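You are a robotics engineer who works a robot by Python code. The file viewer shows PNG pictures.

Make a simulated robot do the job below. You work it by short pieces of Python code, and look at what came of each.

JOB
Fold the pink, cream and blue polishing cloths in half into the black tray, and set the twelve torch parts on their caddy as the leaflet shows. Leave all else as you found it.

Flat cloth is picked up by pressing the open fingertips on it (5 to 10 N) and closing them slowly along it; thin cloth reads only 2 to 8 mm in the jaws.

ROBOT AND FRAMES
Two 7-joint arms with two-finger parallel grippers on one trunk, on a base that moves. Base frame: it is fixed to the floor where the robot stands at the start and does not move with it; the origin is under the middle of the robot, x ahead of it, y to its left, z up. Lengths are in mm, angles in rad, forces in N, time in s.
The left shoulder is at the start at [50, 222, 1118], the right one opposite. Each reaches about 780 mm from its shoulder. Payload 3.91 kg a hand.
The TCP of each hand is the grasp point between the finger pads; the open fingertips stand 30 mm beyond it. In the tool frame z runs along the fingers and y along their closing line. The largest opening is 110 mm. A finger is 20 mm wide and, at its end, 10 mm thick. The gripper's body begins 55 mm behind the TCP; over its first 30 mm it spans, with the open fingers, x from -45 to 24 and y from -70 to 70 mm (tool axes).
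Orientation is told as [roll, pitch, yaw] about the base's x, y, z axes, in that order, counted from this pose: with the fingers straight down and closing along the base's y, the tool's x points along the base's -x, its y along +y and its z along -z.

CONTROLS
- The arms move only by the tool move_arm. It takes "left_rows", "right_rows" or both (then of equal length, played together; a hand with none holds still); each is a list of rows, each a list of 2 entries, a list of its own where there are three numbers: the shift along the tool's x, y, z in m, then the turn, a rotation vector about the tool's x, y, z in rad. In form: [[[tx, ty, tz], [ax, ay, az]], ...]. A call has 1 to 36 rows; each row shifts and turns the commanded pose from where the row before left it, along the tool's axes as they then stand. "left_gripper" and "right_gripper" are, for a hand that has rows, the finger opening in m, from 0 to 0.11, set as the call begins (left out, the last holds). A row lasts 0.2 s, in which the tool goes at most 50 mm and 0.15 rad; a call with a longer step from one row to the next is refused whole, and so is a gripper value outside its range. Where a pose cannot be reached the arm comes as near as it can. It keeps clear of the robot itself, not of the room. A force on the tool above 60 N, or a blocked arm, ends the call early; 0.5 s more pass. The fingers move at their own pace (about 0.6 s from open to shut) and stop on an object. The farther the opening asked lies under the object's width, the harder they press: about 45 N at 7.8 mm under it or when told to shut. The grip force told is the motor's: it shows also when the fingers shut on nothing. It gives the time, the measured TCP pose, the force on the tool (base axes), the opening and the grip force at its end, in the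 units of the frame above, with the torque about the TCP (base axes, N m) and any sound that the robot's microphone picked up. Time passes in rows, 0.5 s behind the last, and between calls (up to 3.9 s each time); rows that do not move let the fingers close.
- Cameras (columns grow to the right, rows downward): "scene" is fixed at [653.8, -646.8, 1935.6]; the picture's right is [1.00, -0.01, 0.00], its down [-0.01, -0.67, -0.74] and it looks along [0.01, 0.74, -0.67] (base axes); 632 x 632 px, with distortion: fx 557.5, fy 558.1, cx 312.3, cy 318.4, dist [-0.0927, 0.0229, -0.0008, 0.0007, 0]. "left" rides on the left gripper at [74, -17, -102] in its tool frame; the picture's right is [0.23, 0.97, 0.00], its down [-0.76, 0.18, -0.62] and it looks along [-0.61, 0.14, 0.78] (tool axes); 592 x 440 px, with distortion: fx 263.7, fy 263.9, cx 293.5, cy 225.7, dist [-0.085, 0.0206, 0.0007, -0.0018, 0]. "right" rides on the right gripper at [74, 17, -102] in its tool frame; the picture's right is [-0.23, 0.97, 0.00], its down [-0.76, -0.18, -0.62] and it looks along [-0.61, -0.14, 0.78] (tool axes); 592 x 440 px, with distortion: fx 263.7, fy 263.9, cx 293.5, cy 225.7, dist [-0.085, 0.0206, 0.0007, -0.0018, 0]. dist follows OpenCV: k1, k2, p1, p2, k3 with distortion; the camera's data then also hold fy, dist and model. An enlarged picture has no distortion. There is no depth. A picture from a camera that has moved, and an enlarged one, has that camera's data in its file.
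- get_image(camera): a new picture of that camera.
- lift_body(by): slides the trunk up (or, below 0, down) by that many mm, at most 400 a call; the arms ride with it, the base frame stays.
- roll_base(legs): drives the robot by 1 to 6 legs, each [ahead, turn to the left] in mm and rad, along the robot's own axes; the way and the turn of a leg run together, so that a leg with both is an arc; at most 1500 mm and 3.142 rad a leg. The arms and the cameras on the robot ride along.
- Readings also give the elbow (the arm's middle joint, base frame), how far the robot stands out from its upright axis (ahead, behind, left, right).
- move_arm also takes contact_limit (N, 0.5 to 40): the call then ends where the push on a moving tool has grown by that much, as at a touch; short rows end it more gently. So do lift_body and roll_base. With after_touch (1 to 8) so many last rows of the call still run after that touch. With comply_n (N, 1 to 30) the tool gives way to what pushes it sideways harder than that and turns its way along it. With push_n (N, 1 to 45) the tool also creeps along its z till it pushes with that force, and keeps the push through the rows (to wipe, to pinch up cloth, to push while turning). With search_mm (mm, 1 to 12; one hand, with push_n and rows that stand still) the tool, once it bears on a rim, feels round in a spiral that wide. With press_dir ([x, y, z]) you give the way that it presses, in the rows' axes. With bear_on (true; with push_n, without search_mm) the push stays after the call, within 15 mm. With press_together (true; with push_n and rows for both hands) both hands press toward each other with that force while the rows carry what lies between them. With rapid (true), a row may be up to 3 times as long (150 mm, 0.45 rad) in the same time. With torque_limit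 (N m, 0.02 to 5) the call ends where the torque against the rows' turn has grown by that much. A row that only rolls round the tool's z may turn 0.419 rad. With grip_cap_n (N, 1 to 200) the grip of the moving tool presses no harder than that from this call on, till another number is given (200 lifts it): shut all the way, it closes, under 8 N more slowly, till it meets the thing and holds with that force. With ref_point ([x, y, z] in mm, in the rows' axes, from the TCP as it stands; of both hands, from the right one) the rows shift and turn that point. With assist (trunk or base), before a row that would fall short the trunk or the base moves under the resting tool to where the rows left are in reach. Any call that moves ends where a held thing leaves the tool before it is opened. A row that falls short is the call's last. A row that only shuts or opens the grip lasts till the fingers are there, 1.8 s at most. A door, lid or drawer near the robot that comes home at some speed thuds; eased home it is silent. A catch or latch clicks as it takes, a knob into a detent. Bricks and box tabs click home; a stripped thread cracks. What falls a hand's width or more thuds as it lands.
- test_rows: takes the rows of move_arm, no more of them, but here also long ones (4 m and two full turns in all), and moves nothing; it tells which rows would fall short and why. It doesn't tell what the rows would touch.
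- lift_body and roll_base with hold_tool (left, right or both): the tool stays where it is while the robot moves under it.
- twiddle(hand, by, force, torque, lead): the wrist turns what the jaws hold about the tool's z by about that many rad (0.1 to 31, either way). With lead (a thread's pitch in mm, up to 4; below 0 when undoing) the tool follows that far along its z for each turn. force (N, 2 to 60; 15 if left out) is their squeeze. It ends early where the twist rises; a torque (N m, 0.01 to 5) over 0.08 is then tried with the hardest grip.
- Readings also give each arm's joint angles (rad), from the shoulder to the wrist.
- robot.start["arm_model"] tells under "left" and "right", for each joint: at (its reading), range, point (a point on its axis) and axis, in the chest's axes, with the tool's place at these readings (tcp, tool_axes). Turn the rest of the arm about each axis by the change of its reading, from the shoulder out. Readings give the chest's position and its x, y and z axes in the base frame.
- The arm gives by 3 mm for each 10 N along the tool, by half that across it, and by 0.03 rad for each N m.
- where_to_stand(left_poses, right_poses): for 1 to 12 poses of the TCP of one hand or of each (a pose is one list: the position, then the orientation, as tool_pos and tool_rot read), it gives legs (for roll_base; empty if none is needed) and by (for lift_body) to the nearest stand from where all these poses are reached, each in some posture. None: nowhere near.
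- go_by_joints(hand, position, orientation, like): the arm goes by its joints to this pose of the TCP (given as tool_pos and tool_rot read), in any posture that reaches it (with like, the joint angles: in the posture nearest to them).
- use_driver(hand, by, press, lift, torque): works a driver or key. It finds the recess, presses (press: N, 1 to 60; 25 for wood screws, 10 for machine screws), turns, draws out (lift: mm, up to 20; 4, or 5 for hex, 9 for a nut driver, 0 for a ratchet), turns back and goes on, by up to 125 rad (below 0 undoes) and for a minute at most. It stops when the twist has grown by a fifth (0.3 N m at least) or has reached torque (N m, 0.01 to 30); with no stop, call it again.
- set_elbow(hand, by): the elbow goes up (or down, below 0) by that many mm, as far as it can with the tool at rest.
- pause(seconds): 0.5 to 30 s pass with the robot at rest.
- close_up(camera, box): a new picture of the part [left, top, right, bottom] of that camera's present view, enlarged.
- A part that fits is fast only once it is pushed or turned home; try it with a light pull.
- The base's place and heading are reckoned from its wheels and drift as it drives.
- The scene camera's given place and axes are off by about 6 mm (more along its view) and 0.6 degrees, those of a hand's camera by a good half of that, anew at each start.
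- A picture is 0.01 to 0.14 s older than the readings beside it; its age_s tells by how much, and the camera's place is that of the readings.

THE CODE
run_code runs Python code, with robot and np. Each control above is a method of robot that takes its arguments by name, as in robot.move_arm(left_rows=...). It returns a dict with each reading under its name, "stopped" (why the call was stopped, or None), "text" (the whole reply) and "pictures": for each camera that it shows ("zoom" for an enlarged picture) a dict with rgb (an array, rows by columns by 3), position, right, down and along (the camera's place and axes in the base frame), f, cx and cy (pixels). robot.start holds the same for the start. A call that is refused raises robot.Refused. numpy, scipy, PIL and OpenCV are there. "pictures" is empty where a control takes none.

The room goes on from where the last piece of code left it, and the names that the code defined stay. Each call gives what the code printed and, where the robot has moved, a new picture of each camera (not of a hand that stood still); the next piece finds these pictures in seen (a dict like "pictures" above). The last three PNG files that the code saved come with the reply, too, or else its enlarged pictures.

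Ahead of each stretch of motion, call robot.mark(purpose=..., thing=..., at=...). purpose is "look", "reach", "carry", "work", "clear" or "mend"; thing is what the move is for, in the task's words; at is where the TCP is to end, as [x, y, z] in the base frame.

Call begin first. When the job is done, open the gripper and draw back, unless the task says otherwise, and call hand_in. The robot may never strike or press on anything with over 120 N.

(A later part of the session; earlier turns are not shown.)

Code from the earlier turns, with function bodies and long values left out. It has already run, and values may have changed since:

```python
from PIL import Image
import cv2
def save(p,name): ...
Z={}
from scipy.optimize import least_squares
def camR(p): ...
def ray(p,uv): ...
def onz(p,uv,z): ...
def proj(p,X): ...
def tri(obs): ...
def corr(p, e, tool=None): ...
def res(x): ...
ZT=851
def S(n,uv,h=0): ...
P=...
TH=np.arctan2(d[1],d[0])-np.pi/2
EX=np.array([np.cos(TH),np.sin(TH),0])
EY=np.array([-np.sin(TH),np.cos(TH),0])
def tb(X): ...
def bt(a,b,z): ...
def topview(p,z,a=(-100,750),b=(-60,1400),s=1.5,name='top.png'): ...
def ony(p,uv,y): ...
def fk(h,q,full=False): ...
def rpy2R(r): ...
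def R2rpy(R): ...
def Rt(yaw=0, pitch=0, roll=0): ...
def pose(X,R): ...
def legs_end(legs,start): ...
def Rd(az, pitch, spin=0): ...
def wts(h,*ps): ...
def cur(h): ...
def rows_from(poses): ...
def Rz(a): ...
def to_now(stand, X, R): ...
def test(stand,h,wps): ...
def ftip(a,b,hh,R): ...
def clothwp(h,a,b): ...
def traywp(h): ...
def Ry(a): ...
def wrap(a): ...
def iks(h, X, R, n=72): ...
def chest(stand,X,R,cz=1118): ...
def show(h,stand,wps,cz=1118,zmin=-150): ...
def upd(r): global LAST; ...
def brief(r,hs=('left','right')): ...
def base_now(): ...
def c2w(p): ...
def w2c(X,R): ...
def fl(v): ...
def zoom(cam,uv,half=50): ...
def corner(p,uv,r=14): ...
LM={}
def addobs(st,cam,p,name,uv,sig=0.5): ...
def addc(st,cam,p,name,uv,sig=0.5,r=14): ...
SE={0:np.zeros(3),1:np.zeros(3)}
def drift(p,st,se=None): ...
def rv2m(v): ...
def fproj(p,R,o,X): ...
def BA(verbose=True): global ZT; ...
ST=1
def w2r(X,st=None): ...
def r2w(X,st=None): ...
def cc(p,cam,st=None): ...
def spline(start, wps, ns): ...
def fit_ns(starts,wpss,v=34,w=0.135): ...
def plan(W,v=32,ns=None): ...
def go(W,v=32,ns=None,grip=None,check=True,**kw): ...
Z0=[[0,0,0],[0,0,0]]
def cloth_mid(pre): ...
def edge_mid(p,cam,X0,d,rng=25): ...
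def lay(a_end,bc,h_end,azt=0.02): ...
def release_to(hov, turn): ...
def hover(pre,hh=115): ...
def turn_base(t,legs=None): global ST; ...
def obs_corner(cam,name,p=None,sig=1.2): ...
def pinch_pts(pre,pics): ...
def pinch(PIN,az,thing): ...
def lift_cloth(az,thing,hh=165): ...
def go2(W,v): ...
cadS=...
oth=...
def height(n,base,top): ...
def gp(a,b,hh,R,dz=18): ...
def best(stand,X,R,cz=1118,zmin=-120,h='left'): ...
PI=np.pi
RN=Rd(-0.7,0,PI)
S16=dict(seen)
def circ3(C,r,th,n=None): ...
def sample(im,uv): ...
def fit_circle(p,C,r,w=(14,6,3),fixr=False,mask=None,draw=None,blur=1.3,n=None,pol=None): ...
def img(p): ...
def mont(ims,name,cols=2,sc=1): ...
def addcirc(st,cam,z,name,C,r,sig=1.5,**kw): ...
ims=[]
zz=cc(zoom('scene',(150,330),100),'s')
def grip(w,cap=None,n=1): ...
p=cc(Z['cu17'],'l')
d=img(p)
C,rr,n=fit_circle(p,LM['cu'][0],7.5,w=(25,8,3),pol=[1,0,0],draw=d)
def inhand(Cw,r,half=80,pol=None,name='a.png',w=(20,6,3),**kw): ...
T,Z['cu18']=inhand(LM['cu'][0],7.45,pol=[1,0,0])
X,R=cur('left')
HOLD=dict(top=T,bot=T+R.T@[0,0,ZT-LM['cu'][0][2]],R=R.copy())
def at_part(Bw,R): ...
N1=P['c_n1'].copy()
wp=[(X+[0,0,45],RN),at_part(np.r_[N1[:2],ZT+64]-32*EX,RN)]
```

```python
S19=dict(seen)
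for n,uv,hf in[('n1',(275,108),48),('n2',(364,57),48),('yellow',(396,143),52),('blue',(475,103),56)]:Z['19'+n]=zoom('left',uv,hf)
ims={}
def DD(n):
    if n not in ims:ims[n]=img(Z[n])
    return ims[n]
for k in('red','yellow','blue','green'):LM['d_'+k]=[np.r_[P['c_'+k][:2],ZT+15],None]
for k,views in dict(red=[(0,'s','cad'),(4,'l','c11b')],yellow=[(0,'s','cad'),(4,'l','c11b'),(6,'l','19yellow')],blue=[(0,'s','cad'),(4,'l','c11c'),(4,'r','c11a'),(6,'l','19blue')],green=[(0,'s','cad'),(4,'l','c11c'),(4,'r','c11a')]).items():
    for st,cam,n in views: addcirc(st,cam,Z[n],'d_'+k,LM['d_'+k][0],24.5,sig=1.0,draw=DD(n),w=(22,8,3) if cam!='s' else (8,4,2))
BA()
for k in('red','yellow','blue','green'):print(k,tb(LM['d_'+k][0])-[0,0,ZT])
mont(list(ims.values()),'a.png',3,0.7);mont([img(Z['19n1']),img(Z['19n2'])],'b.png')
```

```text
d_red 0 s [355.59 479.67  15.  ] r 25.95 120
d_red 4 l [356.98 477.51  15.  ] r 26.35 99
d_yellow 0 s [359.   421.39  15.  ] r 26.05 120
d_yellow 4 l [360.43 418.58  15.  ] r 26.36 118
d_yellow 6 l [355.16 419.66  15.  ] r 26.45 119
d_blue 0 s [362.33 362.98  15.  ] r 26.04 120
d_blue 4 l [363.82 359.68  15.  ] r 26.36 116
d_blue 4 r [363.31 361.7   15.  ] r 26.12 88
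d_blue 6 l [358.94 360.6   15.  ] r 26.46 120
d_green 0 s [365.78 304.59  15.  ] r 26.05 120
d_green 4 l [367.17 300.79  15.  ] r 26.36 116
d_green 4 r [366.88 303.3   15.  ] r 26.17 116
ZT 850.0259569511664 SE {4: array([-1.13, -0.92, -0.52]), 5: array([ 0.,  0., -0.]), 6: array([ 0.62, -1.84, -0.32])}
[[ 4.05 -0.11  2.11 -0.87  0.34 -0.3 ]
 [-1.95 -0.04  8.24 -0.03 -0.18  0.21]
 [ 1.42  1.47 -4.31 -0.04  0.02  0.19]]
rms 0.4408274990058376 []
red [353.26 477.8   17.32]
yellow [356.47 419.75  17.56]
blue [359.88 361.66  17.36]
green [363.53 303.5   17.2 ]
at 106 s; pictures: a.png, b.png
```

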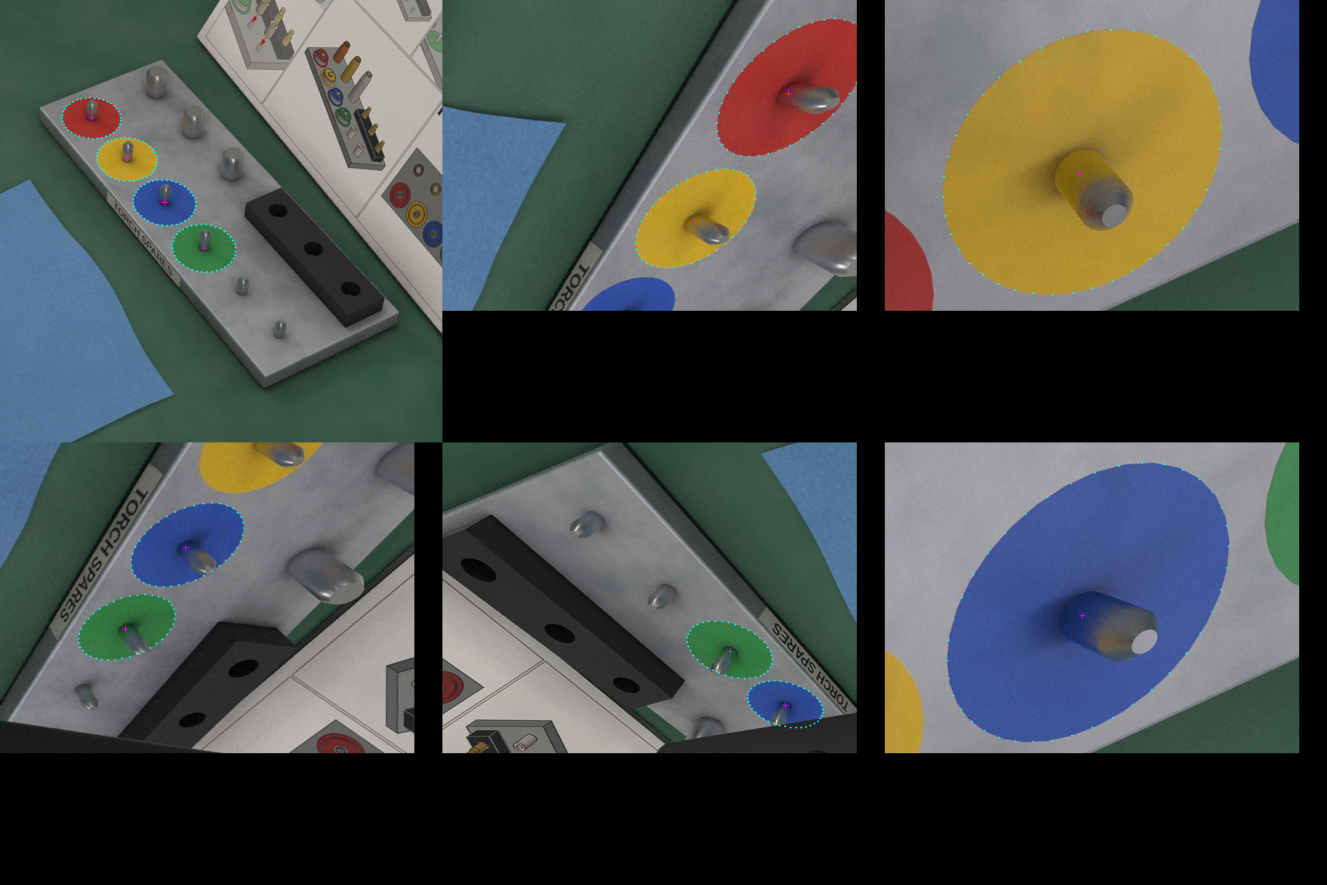

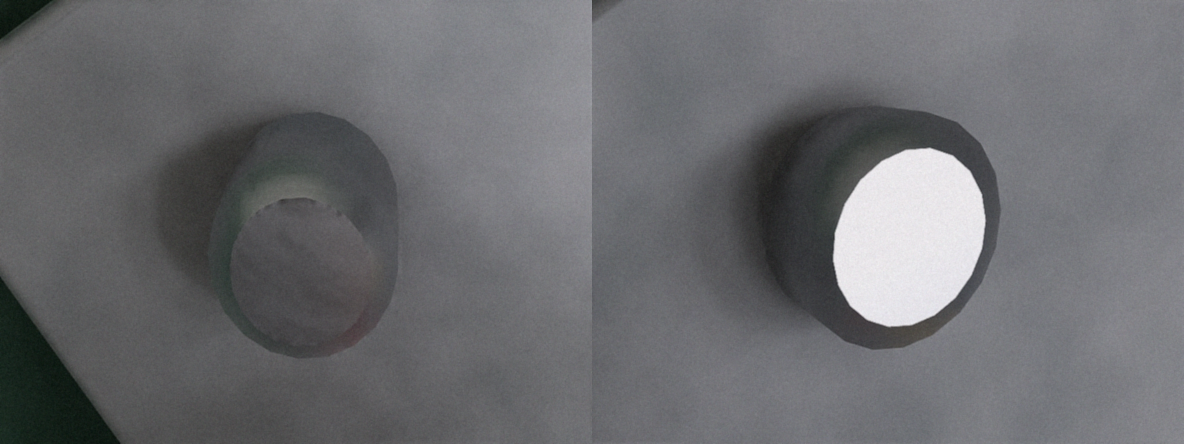

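```python
ims={}
Z['cadN']=zoom('scene',(372,328),50)
for k,uv in[('n1',(303,272)),('n2',(317,237))]:
    p=cc(Z['19'+k],'l');X,e=tri([(p,uv),(cc(Z['cad'],'s'),cadS[k])]);print(k,tb(X)-[0,0,ZT],e);LM[k]=[X,None]
    addcirc(6,'l',Z['19'+k],k,onz(p,uv,X[2]),6.9,draw=DD('19'+k),w=(8,4,3),blur=1.8)
    addobs(0,'s',Z['cad'],k,cadS[k],1.5)
X,e=tri([(cc(Z['c11c'],'l',4),(497,214)),(cc(Z['cad'],'s'),cadS['n3'])]);LM['n3']=[X,None];addobs(0,'s',Z['cad'],'n3',cadS['n3'],1.5);addobs(4,'l',Z['c11c'],'n3',(497,214),2)
BA()
for k in('n1','n2','n3'):
    print(k,tb(LM[k][0])-[0,0,ZT]);a=proj(cc(Z['cadN'],'s'),LM[k][0]);cv2.drawMarker(DD('cadN'),(int(a[0]),int(a[1])),(255,0,255),cv2.MARKER_CROSS,8)
T,_=inhand(r2w(cur('left')[0]+cur('left')[1]@HOLD['top']),7.45,pol=[1,0,0],name='b.png')
mont(list(ims.values()),'a.png',3,0.8)
```

```text
n1 [419.72 481.6   41.99] [0.2, 0.2]
n1 6 l [419.56 482.04  41.99] r 6.92 87
n2 [423.27 423.36  41.97] [0.0, 0.0]
n2 6 l [423.07 423.48  41.97] r 6.95 120
ZT 850.028241828225 SE {4: array([-1.06, -0.77, -0.54]), 5: array([-0.,  0., -0.]), 6: array([ 0.83, -1.5 , -0.38])}
[[ 3.57 -0.27  2.13 -0.88  0.36 -0.3 ]
 [-1.96 -0.03  8.35 -0.03 -0.2   0.23]
 [ 1.42  1.49 -4.24 -0.03  0.02  0.2 ]]
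rms 0.44447782424200744 []
n1 [419.56 481.61  42.06]
n2 [423.01 423.13  42.22]
n3 [426.99 365.86  42.89]
in tool [-0.33  0.56 -8.23] r 7.35 120
at 106 s; pictures: b.png, a.png
```

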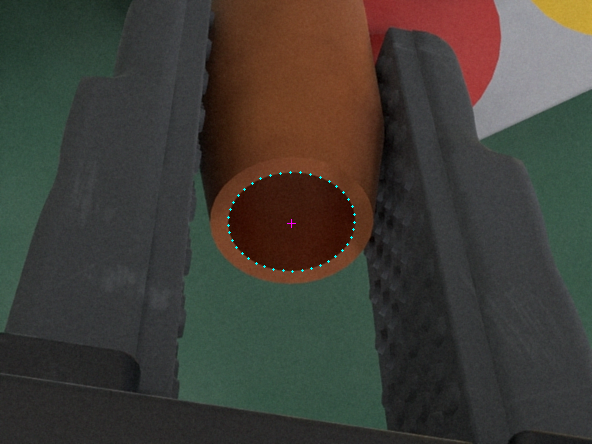

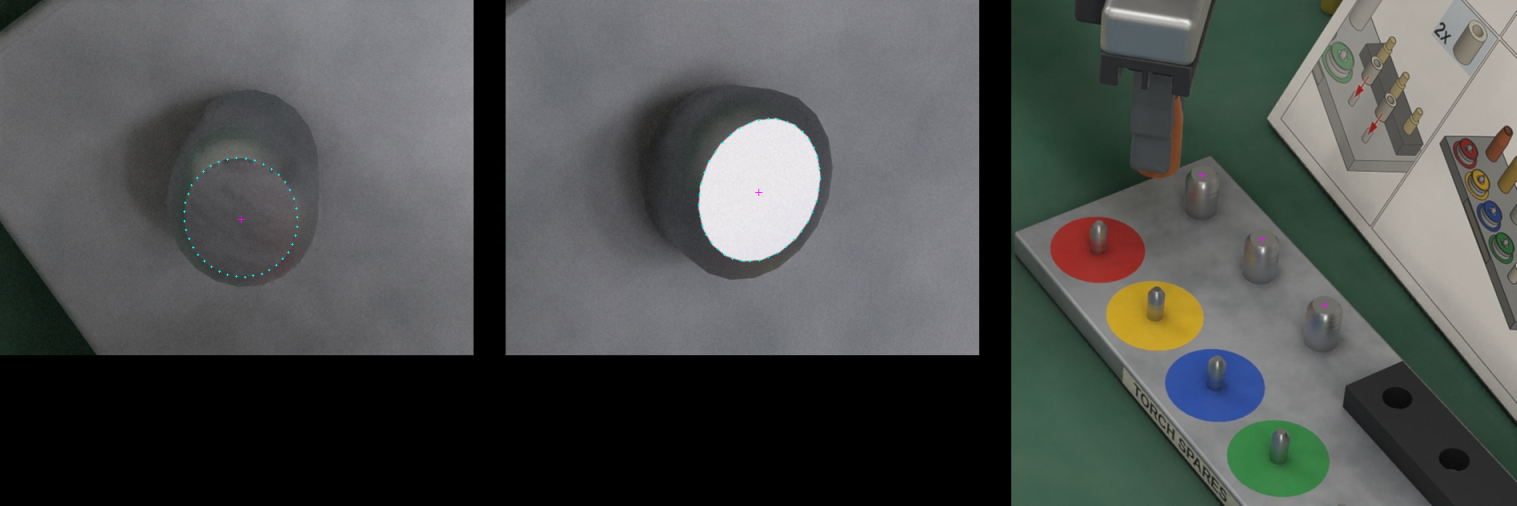

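```python
HOLD['bot'][1]=0.6
def seat(target,R,above,bottom,lim=8,pre=None,ns=None):
    # target: world xy of the peg; heights above the table for the part's underside
    wp=(pre or [])+[at_part(np.r_[target[:2],ZT+above],R)]
    r=go({'left':wp},v=16,ns=ns)
    if not r or r['stopped']:return r
    X,Rn=cur('left');G,_=at_part(np.r_[target[:2],ZT+bottom],R);n=int(np.ceil((X-G)[2]/4.5))
    ps=[(X,Rn)]+[(np.r_[G[:2],X[2]+(G[2]-X[2])*(i+1)/n],R) for i in range(n)]
    r=upd(robot.move_arm(left_rows=rows_from(ps),contact_limit=lim));brief(r,['left'])
    X,Rn=cur('left');B=r2w(X+Rn@HOLD['bot']);print('underside at',B[2]-ZT,'off',(B-np.r_[target[:2],0])[:2]);return r
r=seat(LM['n1'][0],RN,47,13)
print(r['text'][:300])
save(zoom('scene',(365,318),50),'c.png')
```

```text
t 107.3 stopped None
left tb [421.53 487.48 939.5 ] rot [0.002, -0.002, 2.883] F [0.0, -0.2, -0.5] w 24.2 21.3 q [1.751, 1.342, -1.758, 1.361, 1.614, -1.569, -2.499]
t 109.6 stopped stopped in row 8 (left hand): the force on the tool changed by as much as was asked; the commanded pose now lies on the row's line, as far along as the tool got
left tb [421.81 487.12 910.  ] rot [0.002, -0.002, 2.883] F [1.1, 1.2, 1.5] w 24.2 22.0 q [1.679, 1.34, -1.768, 1.358, 1.616, -1.487, -2.501]
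underside at 17.941252229343718 off [-0.07 -0.61]
time_s: 109.6
left_tool_pos: [813.5, 493.2, 910.0]
left_tool_rot: [0.002, -0.002, 2.883]
left_wrist_force: [1.1, 1.2, 1.5]
left_wrist_torque: [-0.02, 0.03, -0.01]
left_grip_width: 24.2
left_gripper_force: 22.0
left_joint angles: [1.679, 1.34, -1.768, 1.358, 1.616, -1.487, -2.501]
left_elbow: [619.0,
at 110 s; pictures: scene, left, c.png
```

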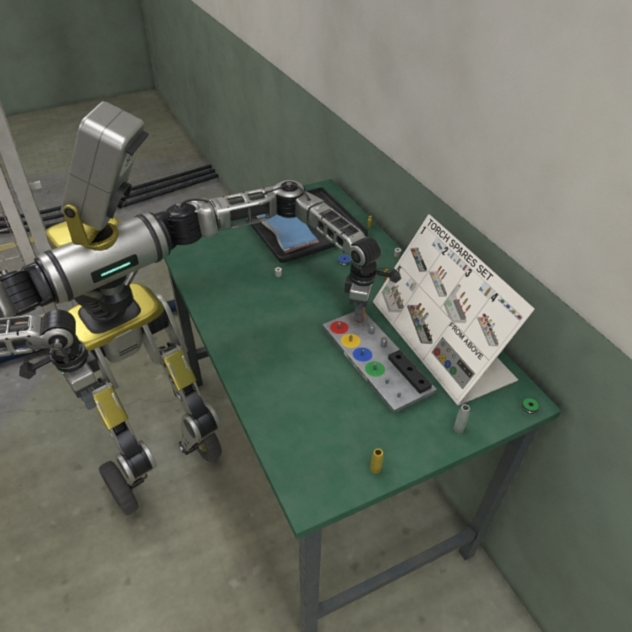

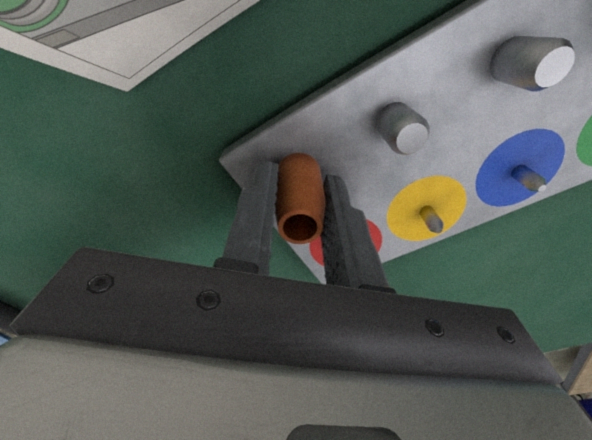

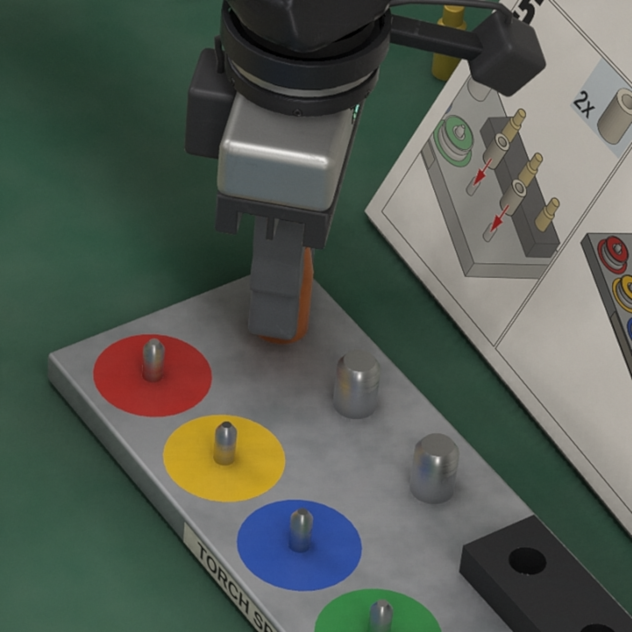

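```python
PL=18.0
def look(names,half=None,out='a.png',sig=1.0,add=True,cols=3):
    p0=cc(robot.get_image(camera='left')['pictures']['left'],'l');ds=[]
    for k in names:
        C=LM[k][0];r=RAD[k];uv=proj(p0,C)
        if not(10<uv[0]<582 and 10<uv[1]<330):print(k,'out of view');continue
        dist=(C-p0['position'])@p0['along'];z=zoom('left',uv,max(48,int(264*r/dist*1.9)));p=cc(z,'l');d=img(p);pxmm=p['f']/dist
        w0=min(3.0,r*0.45)*pxmm
        C2,r2,n=fit_circle(p,C,r,w=(max(w0,5),max(w0/2.5,4),3),draw=d,blur=1.6)
        ok=abs(r2/r-1)<0.06 and n>55
        print(k,'d',(tb(C2)-tb(C))[:2],'r %.2f'%r2,n,'' if ok else 'REJECTED');ds.append(d)
        if ok and add:addobs(ST,'l',z,k,proj(p,C2),sig)
    if ds:mont(ds,out,min(cols,len(ds)),0.7)
RAD={'d_red':26.05,'d_yellow':26.05,'d_blue':26.05,'d_green':26.05,'n1':6.95,'n2':6.95,'n3':6.95}
look(['n2','n3','d_yellow','d_blue'])
for k in('red','yellow','blue','green'):LM['d_'+k][1]=PL+0.1
BA()
def ahead_pose(Xw,R,legs):
    # the pose to take now, so that the hand is at (Xw,R) after these legs
    x_,y_,h_=base_now();x2,y2,h2=legs_end(legs,(x_,y_,h_));M=Rz(h_-h2);return M@(w2r(Xw)-[x2,y2,0])+[x_,y_,0],M@R
def stand_now():
    x_,y_,h_=base_now();t=tb(r2w([x_,y_,0]));return t[0],t[1],h_-TH+SE[ST][2]
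print(stand_now())
legs=[[0,float(-PI/2-stand_now()[2])],[float(stand_now()[1]-385),0]]
P['brass']=bt(221,58,ZT);P['grey']=bt(455,64.5,ZT)
hv=ahead_pose(P['brass']+[0,0,30+105]+12*EY,Rd(-0.5,0,PI),legs);print(legs,tb(hv[0]))
X,R=cur('left')
robot.mark(purpose='clear',thing='copper nozzle',at=fl(hv[0]))
r=grip(38)
r=go({'left':[(X+[0,0,55],R),hv]},ns=[3,7])
```

```text
n2 d [-0.65 -0.09] r 6.96 90 
n3 d [-0.87 -1.03] r 6.92 118 
d_yellow d [-0.25 -0.02] r 25.95 120 
d_blue d [-0.31 -0.07] r 26.02 116 
ZT 850.018372788427 SE {4: array([-0.78, -0.41, -0.56]), 5: array([ 0., -0.,  0.]), 6: array([ 0.82, -0.98, -0.43])}
[[ 2.7  -0.47  1.99 -0.87  0.4  -0.35]
 [-2.09 -0.05  8.22 -0.04 -0.17  0.25]
 [ 1.4   1.69 -4.45 -0.04  0.03  0.17]]
rms 0.46949282656176433 []
(np.float64(-187.2692502888428), np.float64(772.9111006942147), np.float64(-1.3375234922128543))
[[0, -0.2332728345820423], [387.9111006942147, 0]] [284.01 565.57 985.02]
t 110.0 stopped None
left tb [421.85 487.21 909.9 ] rot [0.002, -0.002, 2.883] F [1.1, 1.3, 1.1] w 38.2 0.1 q [1.679, 1.34, -1.768, 1.358, 1.616, -1.487, -2.501]
t 112.3 stopped None
left tb [283.85 564.89 984.8 ] rot [-0.002, 0.002, -2.958] F [1.6, 0.1, -0.4] w 38.2 0.1 q [1.799, 1.618, -1.588, 2.089, 1.665, -1.761, -1.593]
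at 112 s; pictures: scene, left, a.png
```

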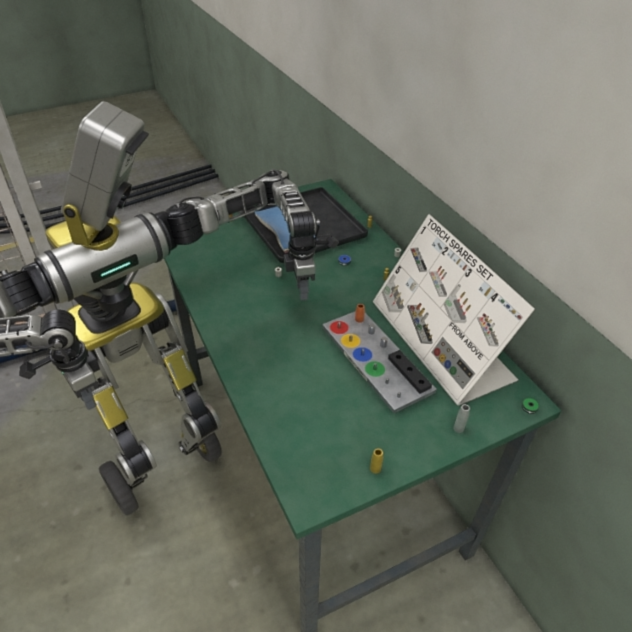

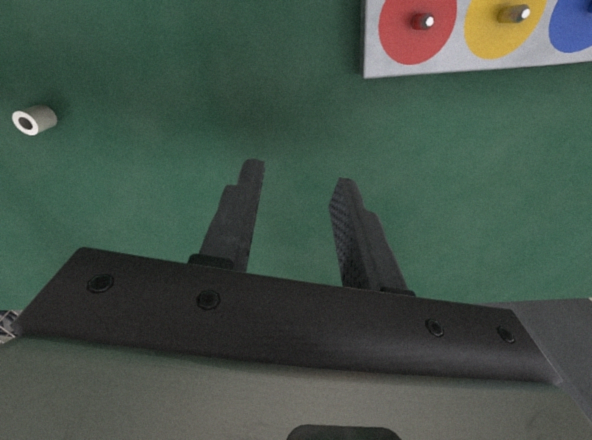

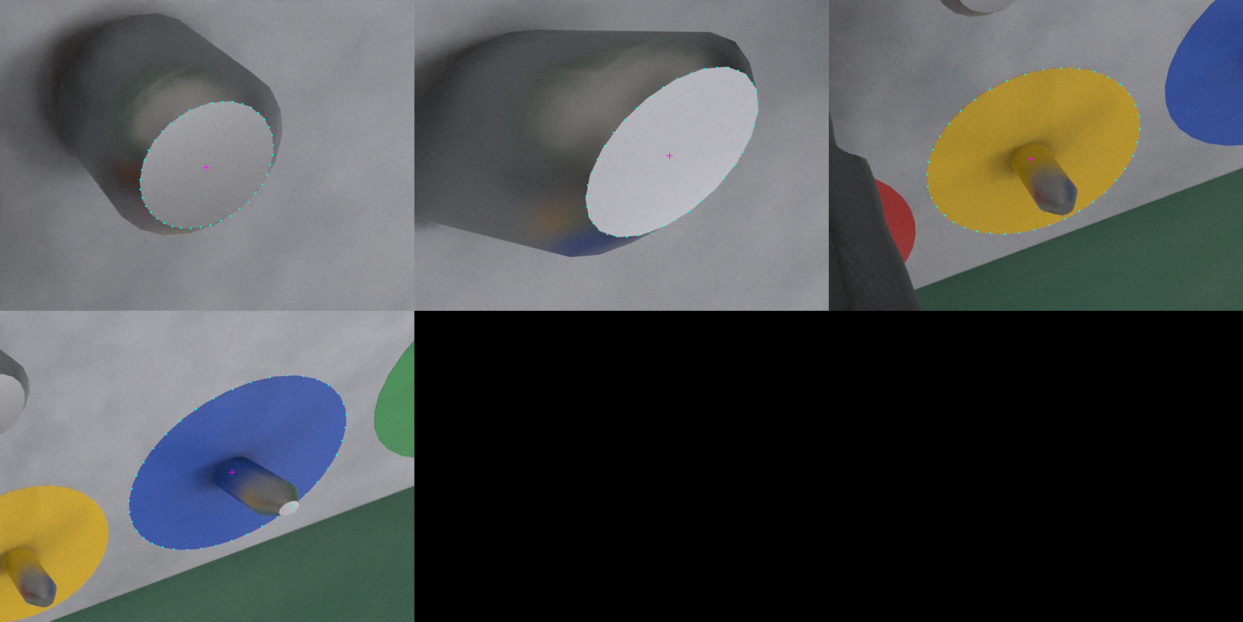

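```python
look(['d_red','d_yellow'])
Z['wA20']=zoom('left',(30,122),48)
robot.mark(purpose='reach',thing='brass nozzle',at=fl(P['brass']+[0,0,45]))
r=turn_base(0,legs);brief(r,['left'])
Z['tray2']=zoom('scene',(295,225),55);save(Z['tray2'],'c.png');save(zoom('scene',(200,450),100),'b.png')
```

```text
d_red d [ 0.04 -0.5 ] r 25.92 80 
d_yellow d [-0.01 -0.39] r 25.98 72 
stopped None stand 7 [-184.26  385.28    0.  ] heading -1.561076105650637
t 115.7 stopped None
left tb [232.06  77.95 984.7 ] rot [-0.002, 0.0, 3.098] F [1.2, 0.1, -0.7] w 38.2 0.1 q [1.798, 1.618, -1.587, 2.086, 1.667, -1.761, -1.599]
at 116 s; pictures: scene, right, left, a.png, c.png, b.png
```

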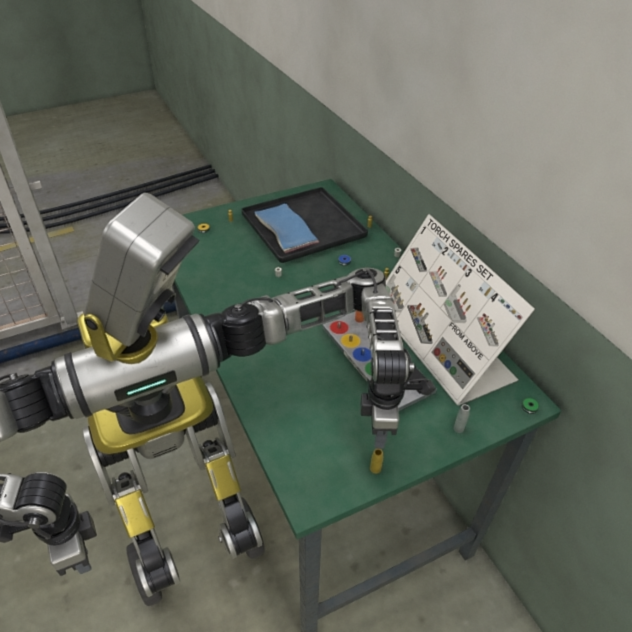

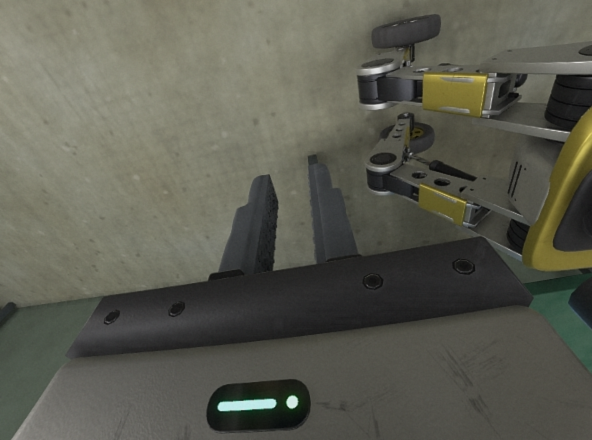

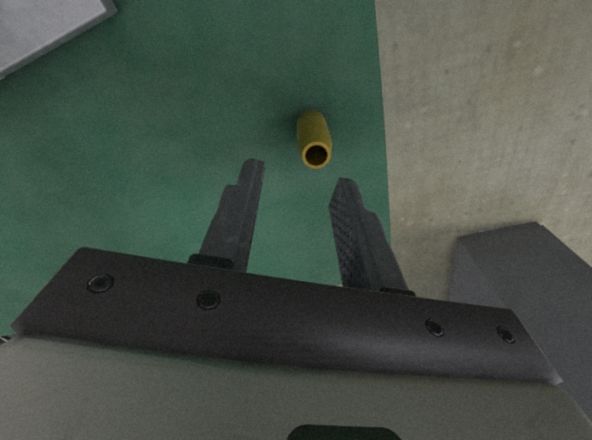

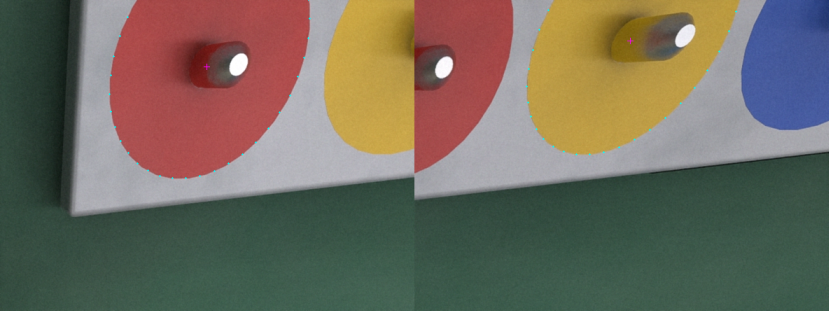

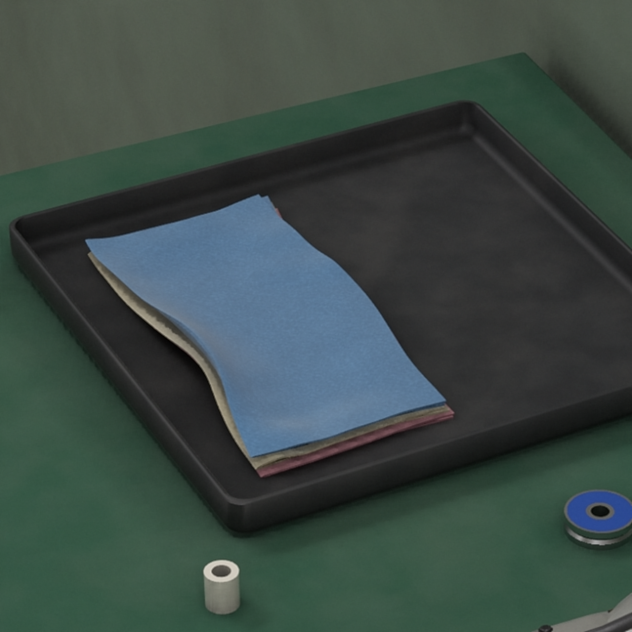

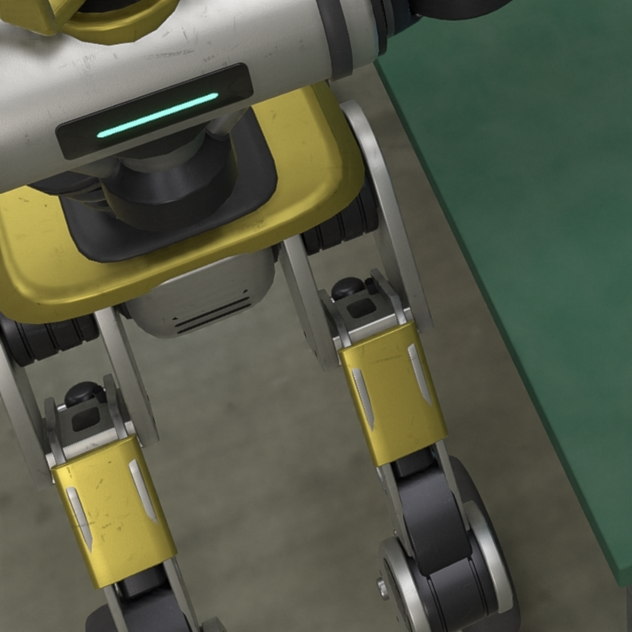

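```python
def locate(name,uv,h,r,half=48,pol=None,w=(14,6,3),out='a.png',add=True):
    p0=cc(robot.get_image(camera='left')['pictures']['left'],'l');C=onz(p0,uv,ZT+h) if uv is not None else LM[name][0]
    z=zoom('left',proj(p0,C),half);p=cc(z,'l');d=img(p);C,r2,n=fit_circle(p,C,r,w=w,pol=pol,draw=d)
    print(name,tb(C)-[0,0,ZT],'r %.2f'%r2,n,'height by radius %.1f'%(p['position'][2]-(p['position'][2]-C[2])*r/r2-ZT));Image.fromarray(d).save(out)
    if name not in LM:LM[name]=[C.copy(),None]
    if add:addobs(ST,'l',z,name,proj(p,C),1.2)
    return C
C=locate('brass',(316,154),66,7.36,pol=[1,1,0])
addcirc(0,'s',Z['p5'],'brass',onz(cc(Z['p5'],'s'),(288,311),ZT+66),7.4,w=(4,3),pol=[1,1,0])
X=w2r(C);RB=Rd(-0.5,0,PI)
r=go({'left':[(np.r_[X[:2],ZT+106],RB),(np.r_[X[:2],ZT+48],RB)]},ns=[3,4],grip=46)
C2=locate('brass',proj(cc(robot.get_image(camera='left')['pictures']['left'],'l'),C),66,7.36,half=70,pol=[1,1,0],w=(25,8,3),out='b.png');X,R=cur('left');print(R.T@(w2r(C2)-X))
```

```text
brass [222.46  61.77  66.  ] r 7.36 120 height by radius 65.9
brass 0 s [221.42  59.99  66.  ] r 7.33 120
t 117.4 stopped None
left tb [227.15  65.34 898.2 ] rot [-0.002, -0.002, 3.089] F [0.5, 1.6, 1.2] w 46.2 0.0 q [1.607, 1.587, -1.714, 2.072, 1.52, -1.48, -1.597]
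brass [222.92  61.87  66.  ] r 7.29 120 height by radius 65.3
[  0.21  -1.14 -17.82]
at 117 s; pictures: scene, left, a.png, b.png
```

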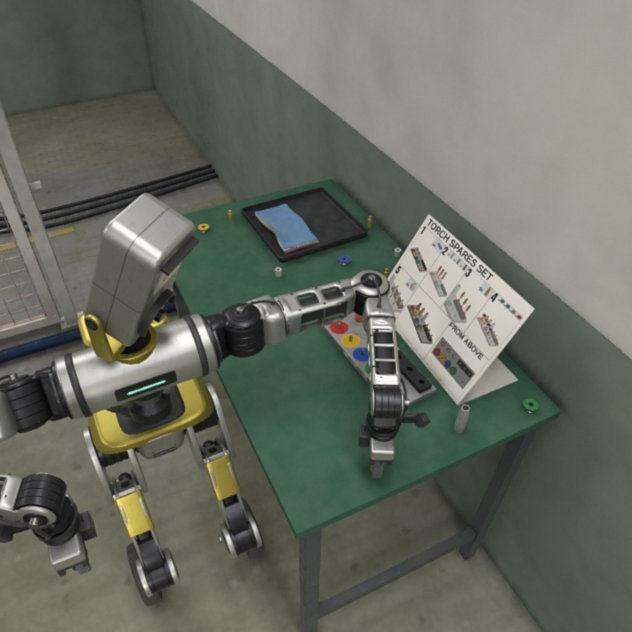

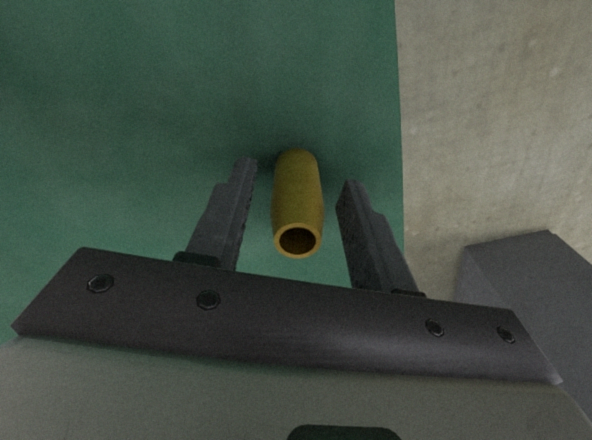

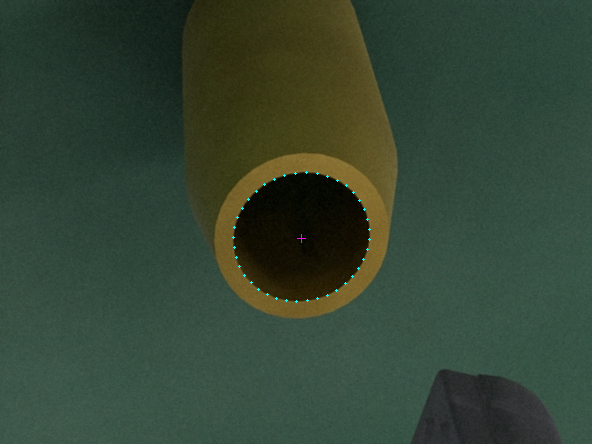

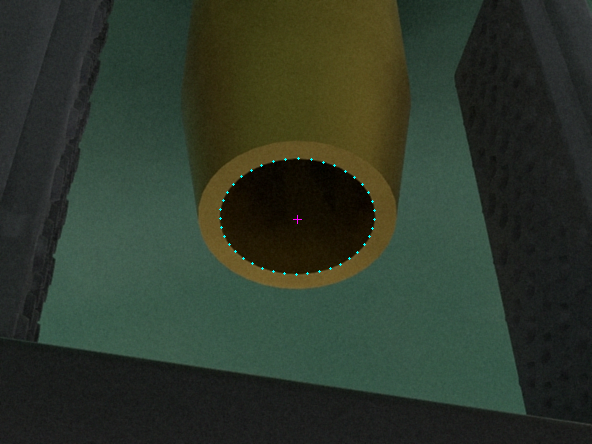

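```python
YB=0.6
def take(name,C,h,r,cap=25,pol=None,half=80,w=(20,6,3),**kw):
    global HOLD
    X,R=cur('left');t=R.T@(w2r(C)-X);dy=float(np.clip(t[1]-YB,-3,3))/1000
    rr=upd(robot.move_arm(left_rows=[[[0,dy,0],[0,0,0]]]+[Z0]*5,left_gripper=0,grip_cap_n=cap));brief(rr,['left'])
    T,z=inhand(C,r,pol=pol,half=half,w=w,**kw);X,R=cur('left');HOLD=dict(top=T,bot=T+R.T@[0,0,-h],R=R.copy(),h=h,r=r);print(HOLD['bot'])
def dirv(az): return np.cos(az)*EX+np.sin(az)*EY
take('brass',C2,66,7.35,pol=[1,1,0])
X,R=cur('left');RP=Rd(0.75,0,PI);N=LM['n2'][0]
robot.mark(purpose='carry',thing='brass nozzle',at=fl(at_part(np.r_[N[:2],ZT+PL],RP)[0]))
r=go({'left':[(X+[0,0,55]+8*EY,RB),at_part(np.r_[N[:2],ZT+64]-32*dirv(0.75),RP)]},ns=[3,12])
look(['n2','n3','d_yellow','d_blue','d_red'],out='b.png',add=False)
```

```text
t 118.7 stopped None
left tb [227.79  66.91 898.  ] rot [-0.002, 0.0, 3.089] F [0.3, 1.8, 0.5] w 24.6 23.1 q [1.607, 1.592, -1.712, 2.077, 1.518, -1.48, -1.599]
in tool [  0.41   0.03 -18.02] r 7.29 120
[ 0.41  0.16 47.98]
NOT MOVED: left hand would fall short: row 13, 14 (row 13: joint 2, 6 at its end (1 is at the shoulder); short by 30.0 mm and 0.105 rad; another posture of the arm reaches the last pose; with assist the robot looks for a place from which the rows are in reach)
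n2 out of view
n3 out of view
d_yellow out of view
d_blue out of view
d_red out of view
at 119 s; pictures: scene, left, a.png
```

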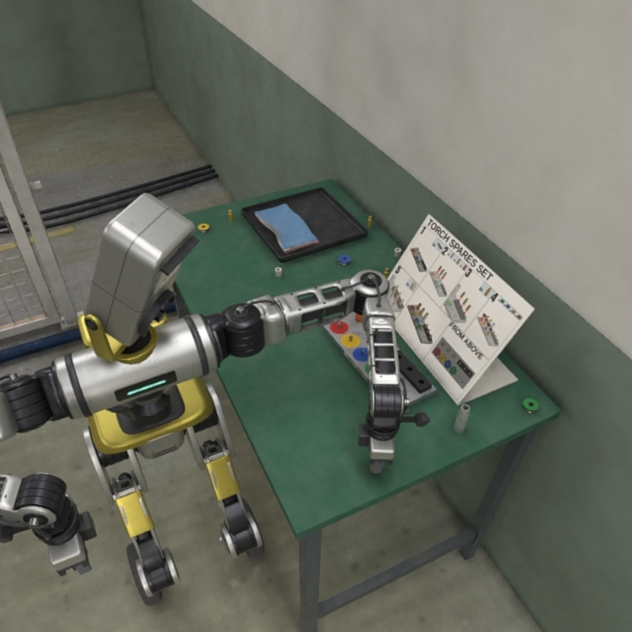

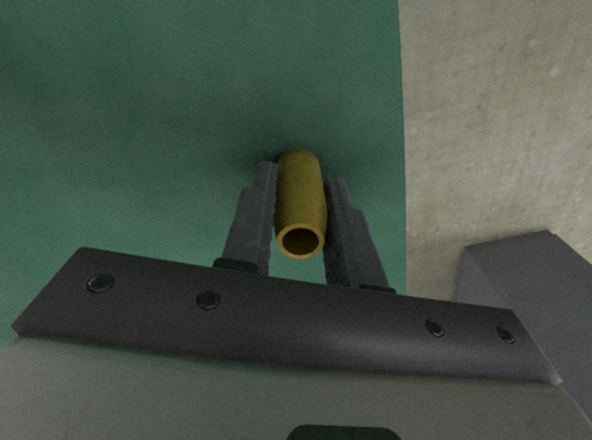

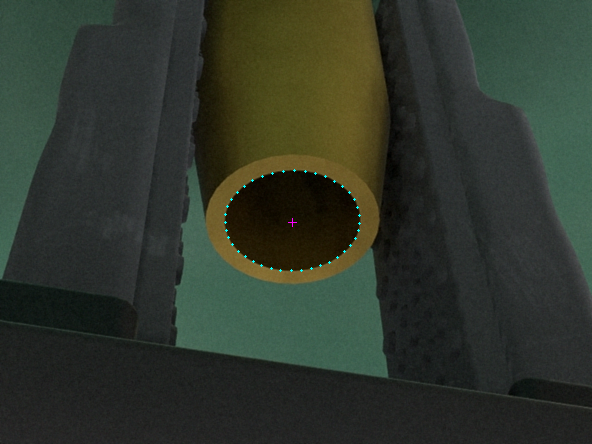

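```python
def test_after(legs,wps,ns=None,pre=()):
    W={'left':list(pre)+[ahead_pose(X,R,legs) for X,R in wps]};a=plan(W,45,ns)['left_rows']
    if len(a)>36: a=rows_from([cur('left')]+W['left'])
    return robot.test_rows(left_rows=a)['text']
def wpart(Bw,R): return np.asarray(Bw)-R@HOLD['bot'],R
N2=LM['n2'][0];N3=LM['n3'][0];X,R=cur('left')
for back in(90,110,130):
  for azp in(0.75,0.3):
    RP=Rd(azp,0,PI);RG=Rd(-0.1,0,PI)
    wps=[wpart(np.r_[N2[:2],ZT+64]-32*dirv(azp),RP),wpart(np.r_[N2[:2],ZT+15],RP),wpart(np.r_[N2[:2],ZT+110],RP),(P['grey']+[0,0,150],RG),(P['grey']+[0,0,55],RG),(P['grey']+[0,0,130],RG),wpart(np.r_[N3[:2],ZT+70]-32*dirv(azp),RP),wpart(np.r_[N3[:2],ZT+15],RP),wpart(np.r_[N3[:2],ZT+120],RP)]
    print(back,azp,test_after([[-back,0]],wps,pre=[(X+[0,0,70],R)]))
```

```text
90 0.75 every row is in reach
90 0.3 every row is in reach
110 0.75 every row is in reach
110 0.3 every row is in reach
130 0.75 every row is in reach
130 0.3 every row is in reach
at 119 s; pictures: scene
```

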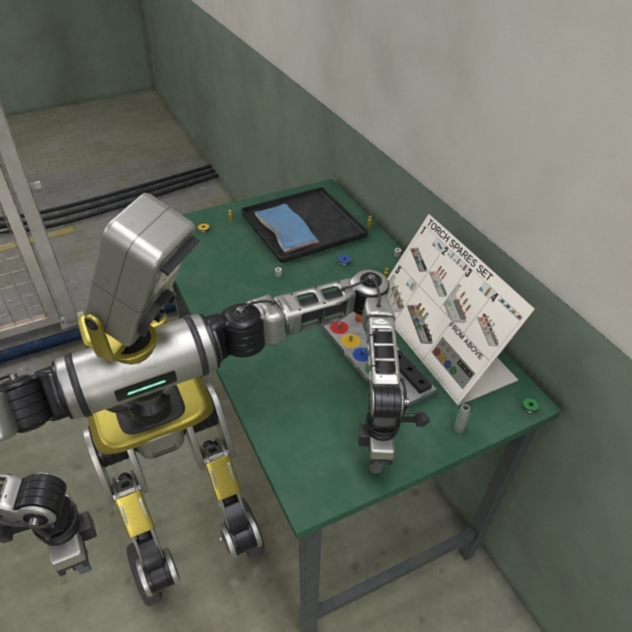

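```python
legs=[[-105,0]];RP=Rd(0.6,0,PI);X,R=cur('left')
hv=ahead_pose(*wpart(np.r_[N2[:2],ZT+68]-34*dirv(0.6),RP),legs)
robot.mark(purpose='carry',thing='brass nozzle',at=fl(at_part(np.r_[N2[:2],ZT+PL],RP)[0]))
r=go({'left':[(X+[0,0,58]+8*EY,RB),hv]},ns=[3,10])
if r and not r['stopped']:
    r=turn_base(0,legs);brief(r,['left'])
    look(['n2','n3','d_yellow','d_blue','d_red'],out='b.png',add=False)
```

```text
t 121.7 stopped None
left tb [400.32 304.81 965.4 ] rot [0.004, -0.002, -2.101] F [-0.3, 0.2, -0.1] w 24.6 23.5 q [1.613, 2.402, -1.447, 1.948, 1.6, -1.719, -1.447]
stopped None stand 8 [-184.93  489.57    0.  ] heading -1.560628919070055
t 123.1 stopped None
left tb [398.42 409.53 965.2 ] rot [0.004, -0.002, -2.103] F [-0.8, 1.1, 0.3] w 24.6 23.2 q [1.613, 2.402, -1.449, 1.948, 1.599, -1.719, -1.447]
n2 d [ 1.17 -0.09] r 6.85 111 
n3 d [ 1.22 -0.13] r 6.88 120 
d_yellow d [ 1.07 -0.13] r 25.91 90 
d_blue d [ 1.26 -0.02] r 26.57 31 REJECTED
d_red d [ 1.13 -0.27] r 25.90 120
at 123 s; pictures: scene, right, left, b.png
```

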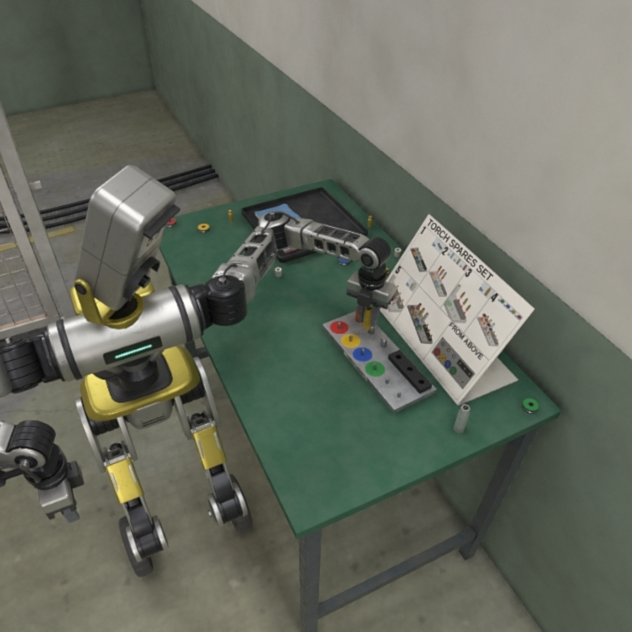

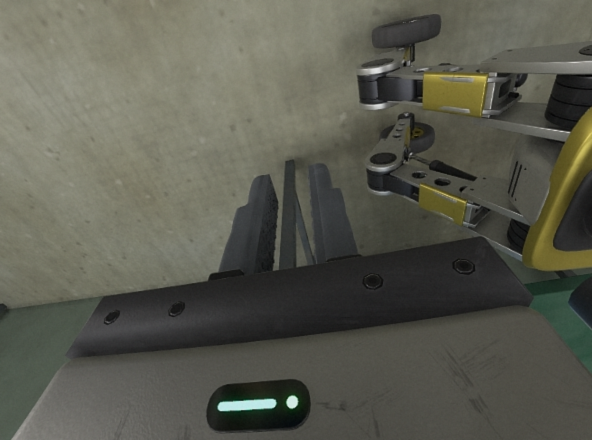

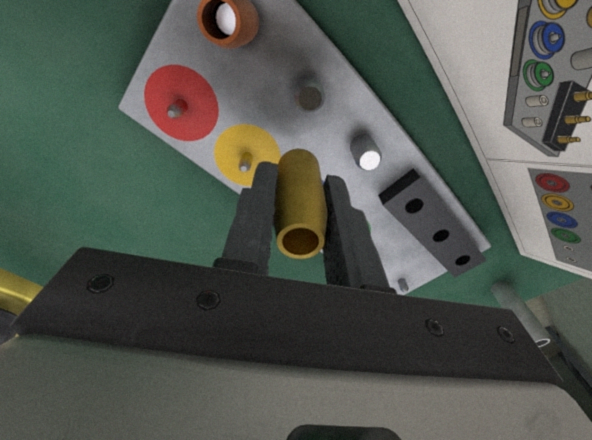

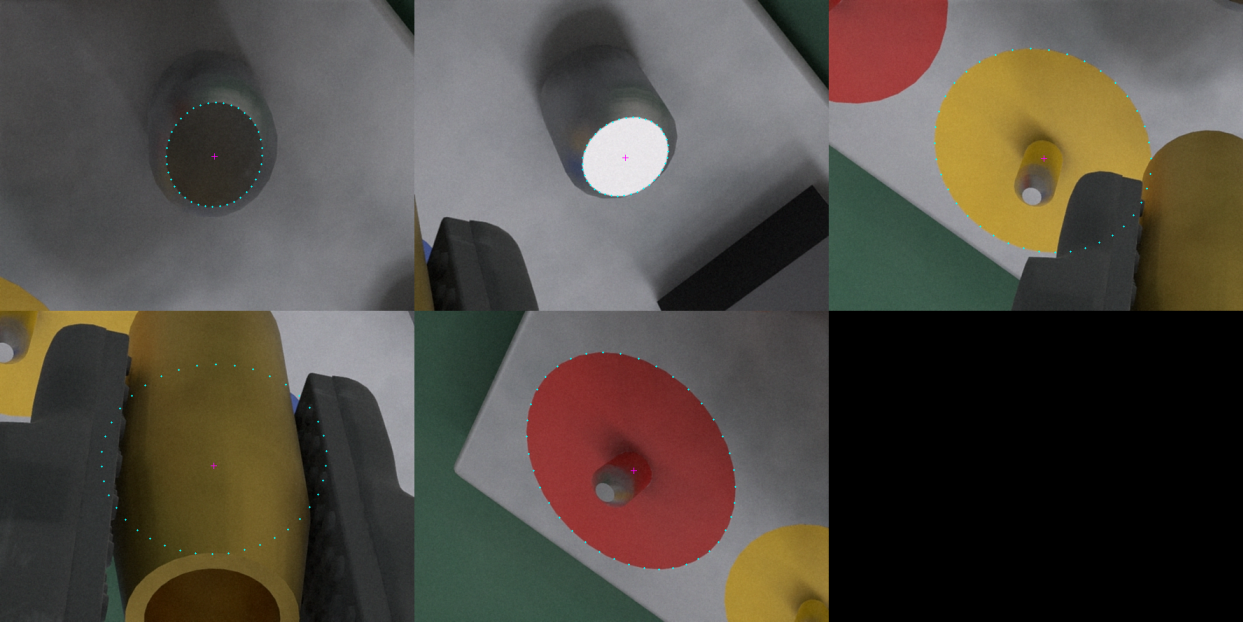

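```python
look(['n2','n3','d_yellow','d_red'],out='b.png');BA(False)
ims={};p0=cc(seen['left'],'l')
for k,uv in[('h1',(414,205)),('h2',(441,235)),('h3',(463,260))]:
    X,e=tri([(p0,uv),(cc(Z['cad'],'s'),cadS[k])]);LM[k]=[X,None];print(k,tb(X)-[0,0,ZT],e)
    Z['21'+k]=zoom('left',uv,48);addcirc(ST,'l',Z['21'+k],k,onz(p0,uv,X[2]),7.6,draw=DD('21'+k),pol=[1,1,1],w=(12,5,3))
    for st,cam,n,d in[(4,'r','c11a',oth[0][2]),(4,'l','c11c',oth[2][2]),(0,'s','cad',cadS)]:
        if k in d:addcirc(st,cam,Z[n],k,onz(cc(Z[n],cam,st),d[k],X[2]),7.6,draw=DD(n),pol=[1,1,1],w=(4,3))
BA()
for k in('h1','h2','h3','n2','n3'):print(k,tb(LM[k][0])-[0,0,ZT])
mont(list(ims.values()),'a.png',3,0.7)
HOLD['bot'][1]=0.3
r=seat(LM['n2'][0],RP,47,14)
```

```text
n2 d [ 1.17 -0.08] r 6.85 112 
n3 d [ 1.21 -0.12] r 6.87 120 
d_yellow d [ 1.06 -0.12] r 25.90 90 
d_red d [ 1.14 -0.27] r 25.89 120 
h1 [431.07 301.71  33.51] [0.28, 0.28]
h1 8 l [430.36 300.91  33.51] r 7.74 120
h1 4 r [430.25 300.68  33.51] r 7.55 120
h1 4 l [430.79 300.78  33.51] r 7.58 120
h1 0 s [431.15 301.61  33.51] r 7.49 120
h2 [433.79 253.74  33.5 ] [0.03, 0.03]
h2 8 l [433.27 252.86  33.5 ] r 7.72 120
h2 4 r [433.41 252.9   33.5 ] r 7.57 120
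h2 4 l [433.59 252.8   33.5 ] r 7.51 120
h2 0 s [434.06 253.62  33.5 ] r 7.44 117
h3 [436.86 205.4   33.88] [0.22, 0.22]
h3 8 l [436.14 205.42  33.88] r 7.67 120
h3 4 r [436.02 205.06  33.88] r 7.59 120
h3 0 s [436.78 205.41  33.88] r 7.52 111
ZT 850.024243280914 SE {6: array([-0.07, -1.72, -0.34]), 7: array([-2.23, -5.18, -0.24]), 8: array([-2.38, -2.68, -0.37])}
[[ 3.49 -0.32  3.11 -0.87  0.35 -0.38]
 [-2.27 -0.31  8.19 -0.04 -0.15  0.2 ]
 [ 1.41  1.95 -4.13 -0.02  0.07  0.12]]
rms 0.4534577676814217 []
h1 [430.48 301.17  33.62]
h2 [433.42 253.2   33.65]
h3 [436.34 205.4   33.76]
n2 [423.01 424.12  43.85]
n3 [426.53 366.32  43.97]
t 124.2 stopped None
left tb [426.26 430.04 945.1 ] rot [-0.003, 0.002, -2.093] F [0.0, 0.7, -1.5] w 24.6 23.4 q [1.614, 2.409, -1.515, 1.838, 1.559, -1.663, -1.557]
t 126.6 stopped stopped in row 8 (left hand): the force on the tool changed by as much as was asked; the commanded pose now lies on the row's line, as far along as the tool got
left tb [426.41 429.42 915.9 ] rot [0.002, -0.004, -2.103] F [0.1, 1.4, 0.3] w 24.6 23.7 q [1.634, 2.414, -1.613, 1.836, 1.529, -1.581, -1.573]
underside at 17.893809133430068 off [ 0.18 -0.18]
at 127 s; pictures: scene, left, b.png, a.png
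```

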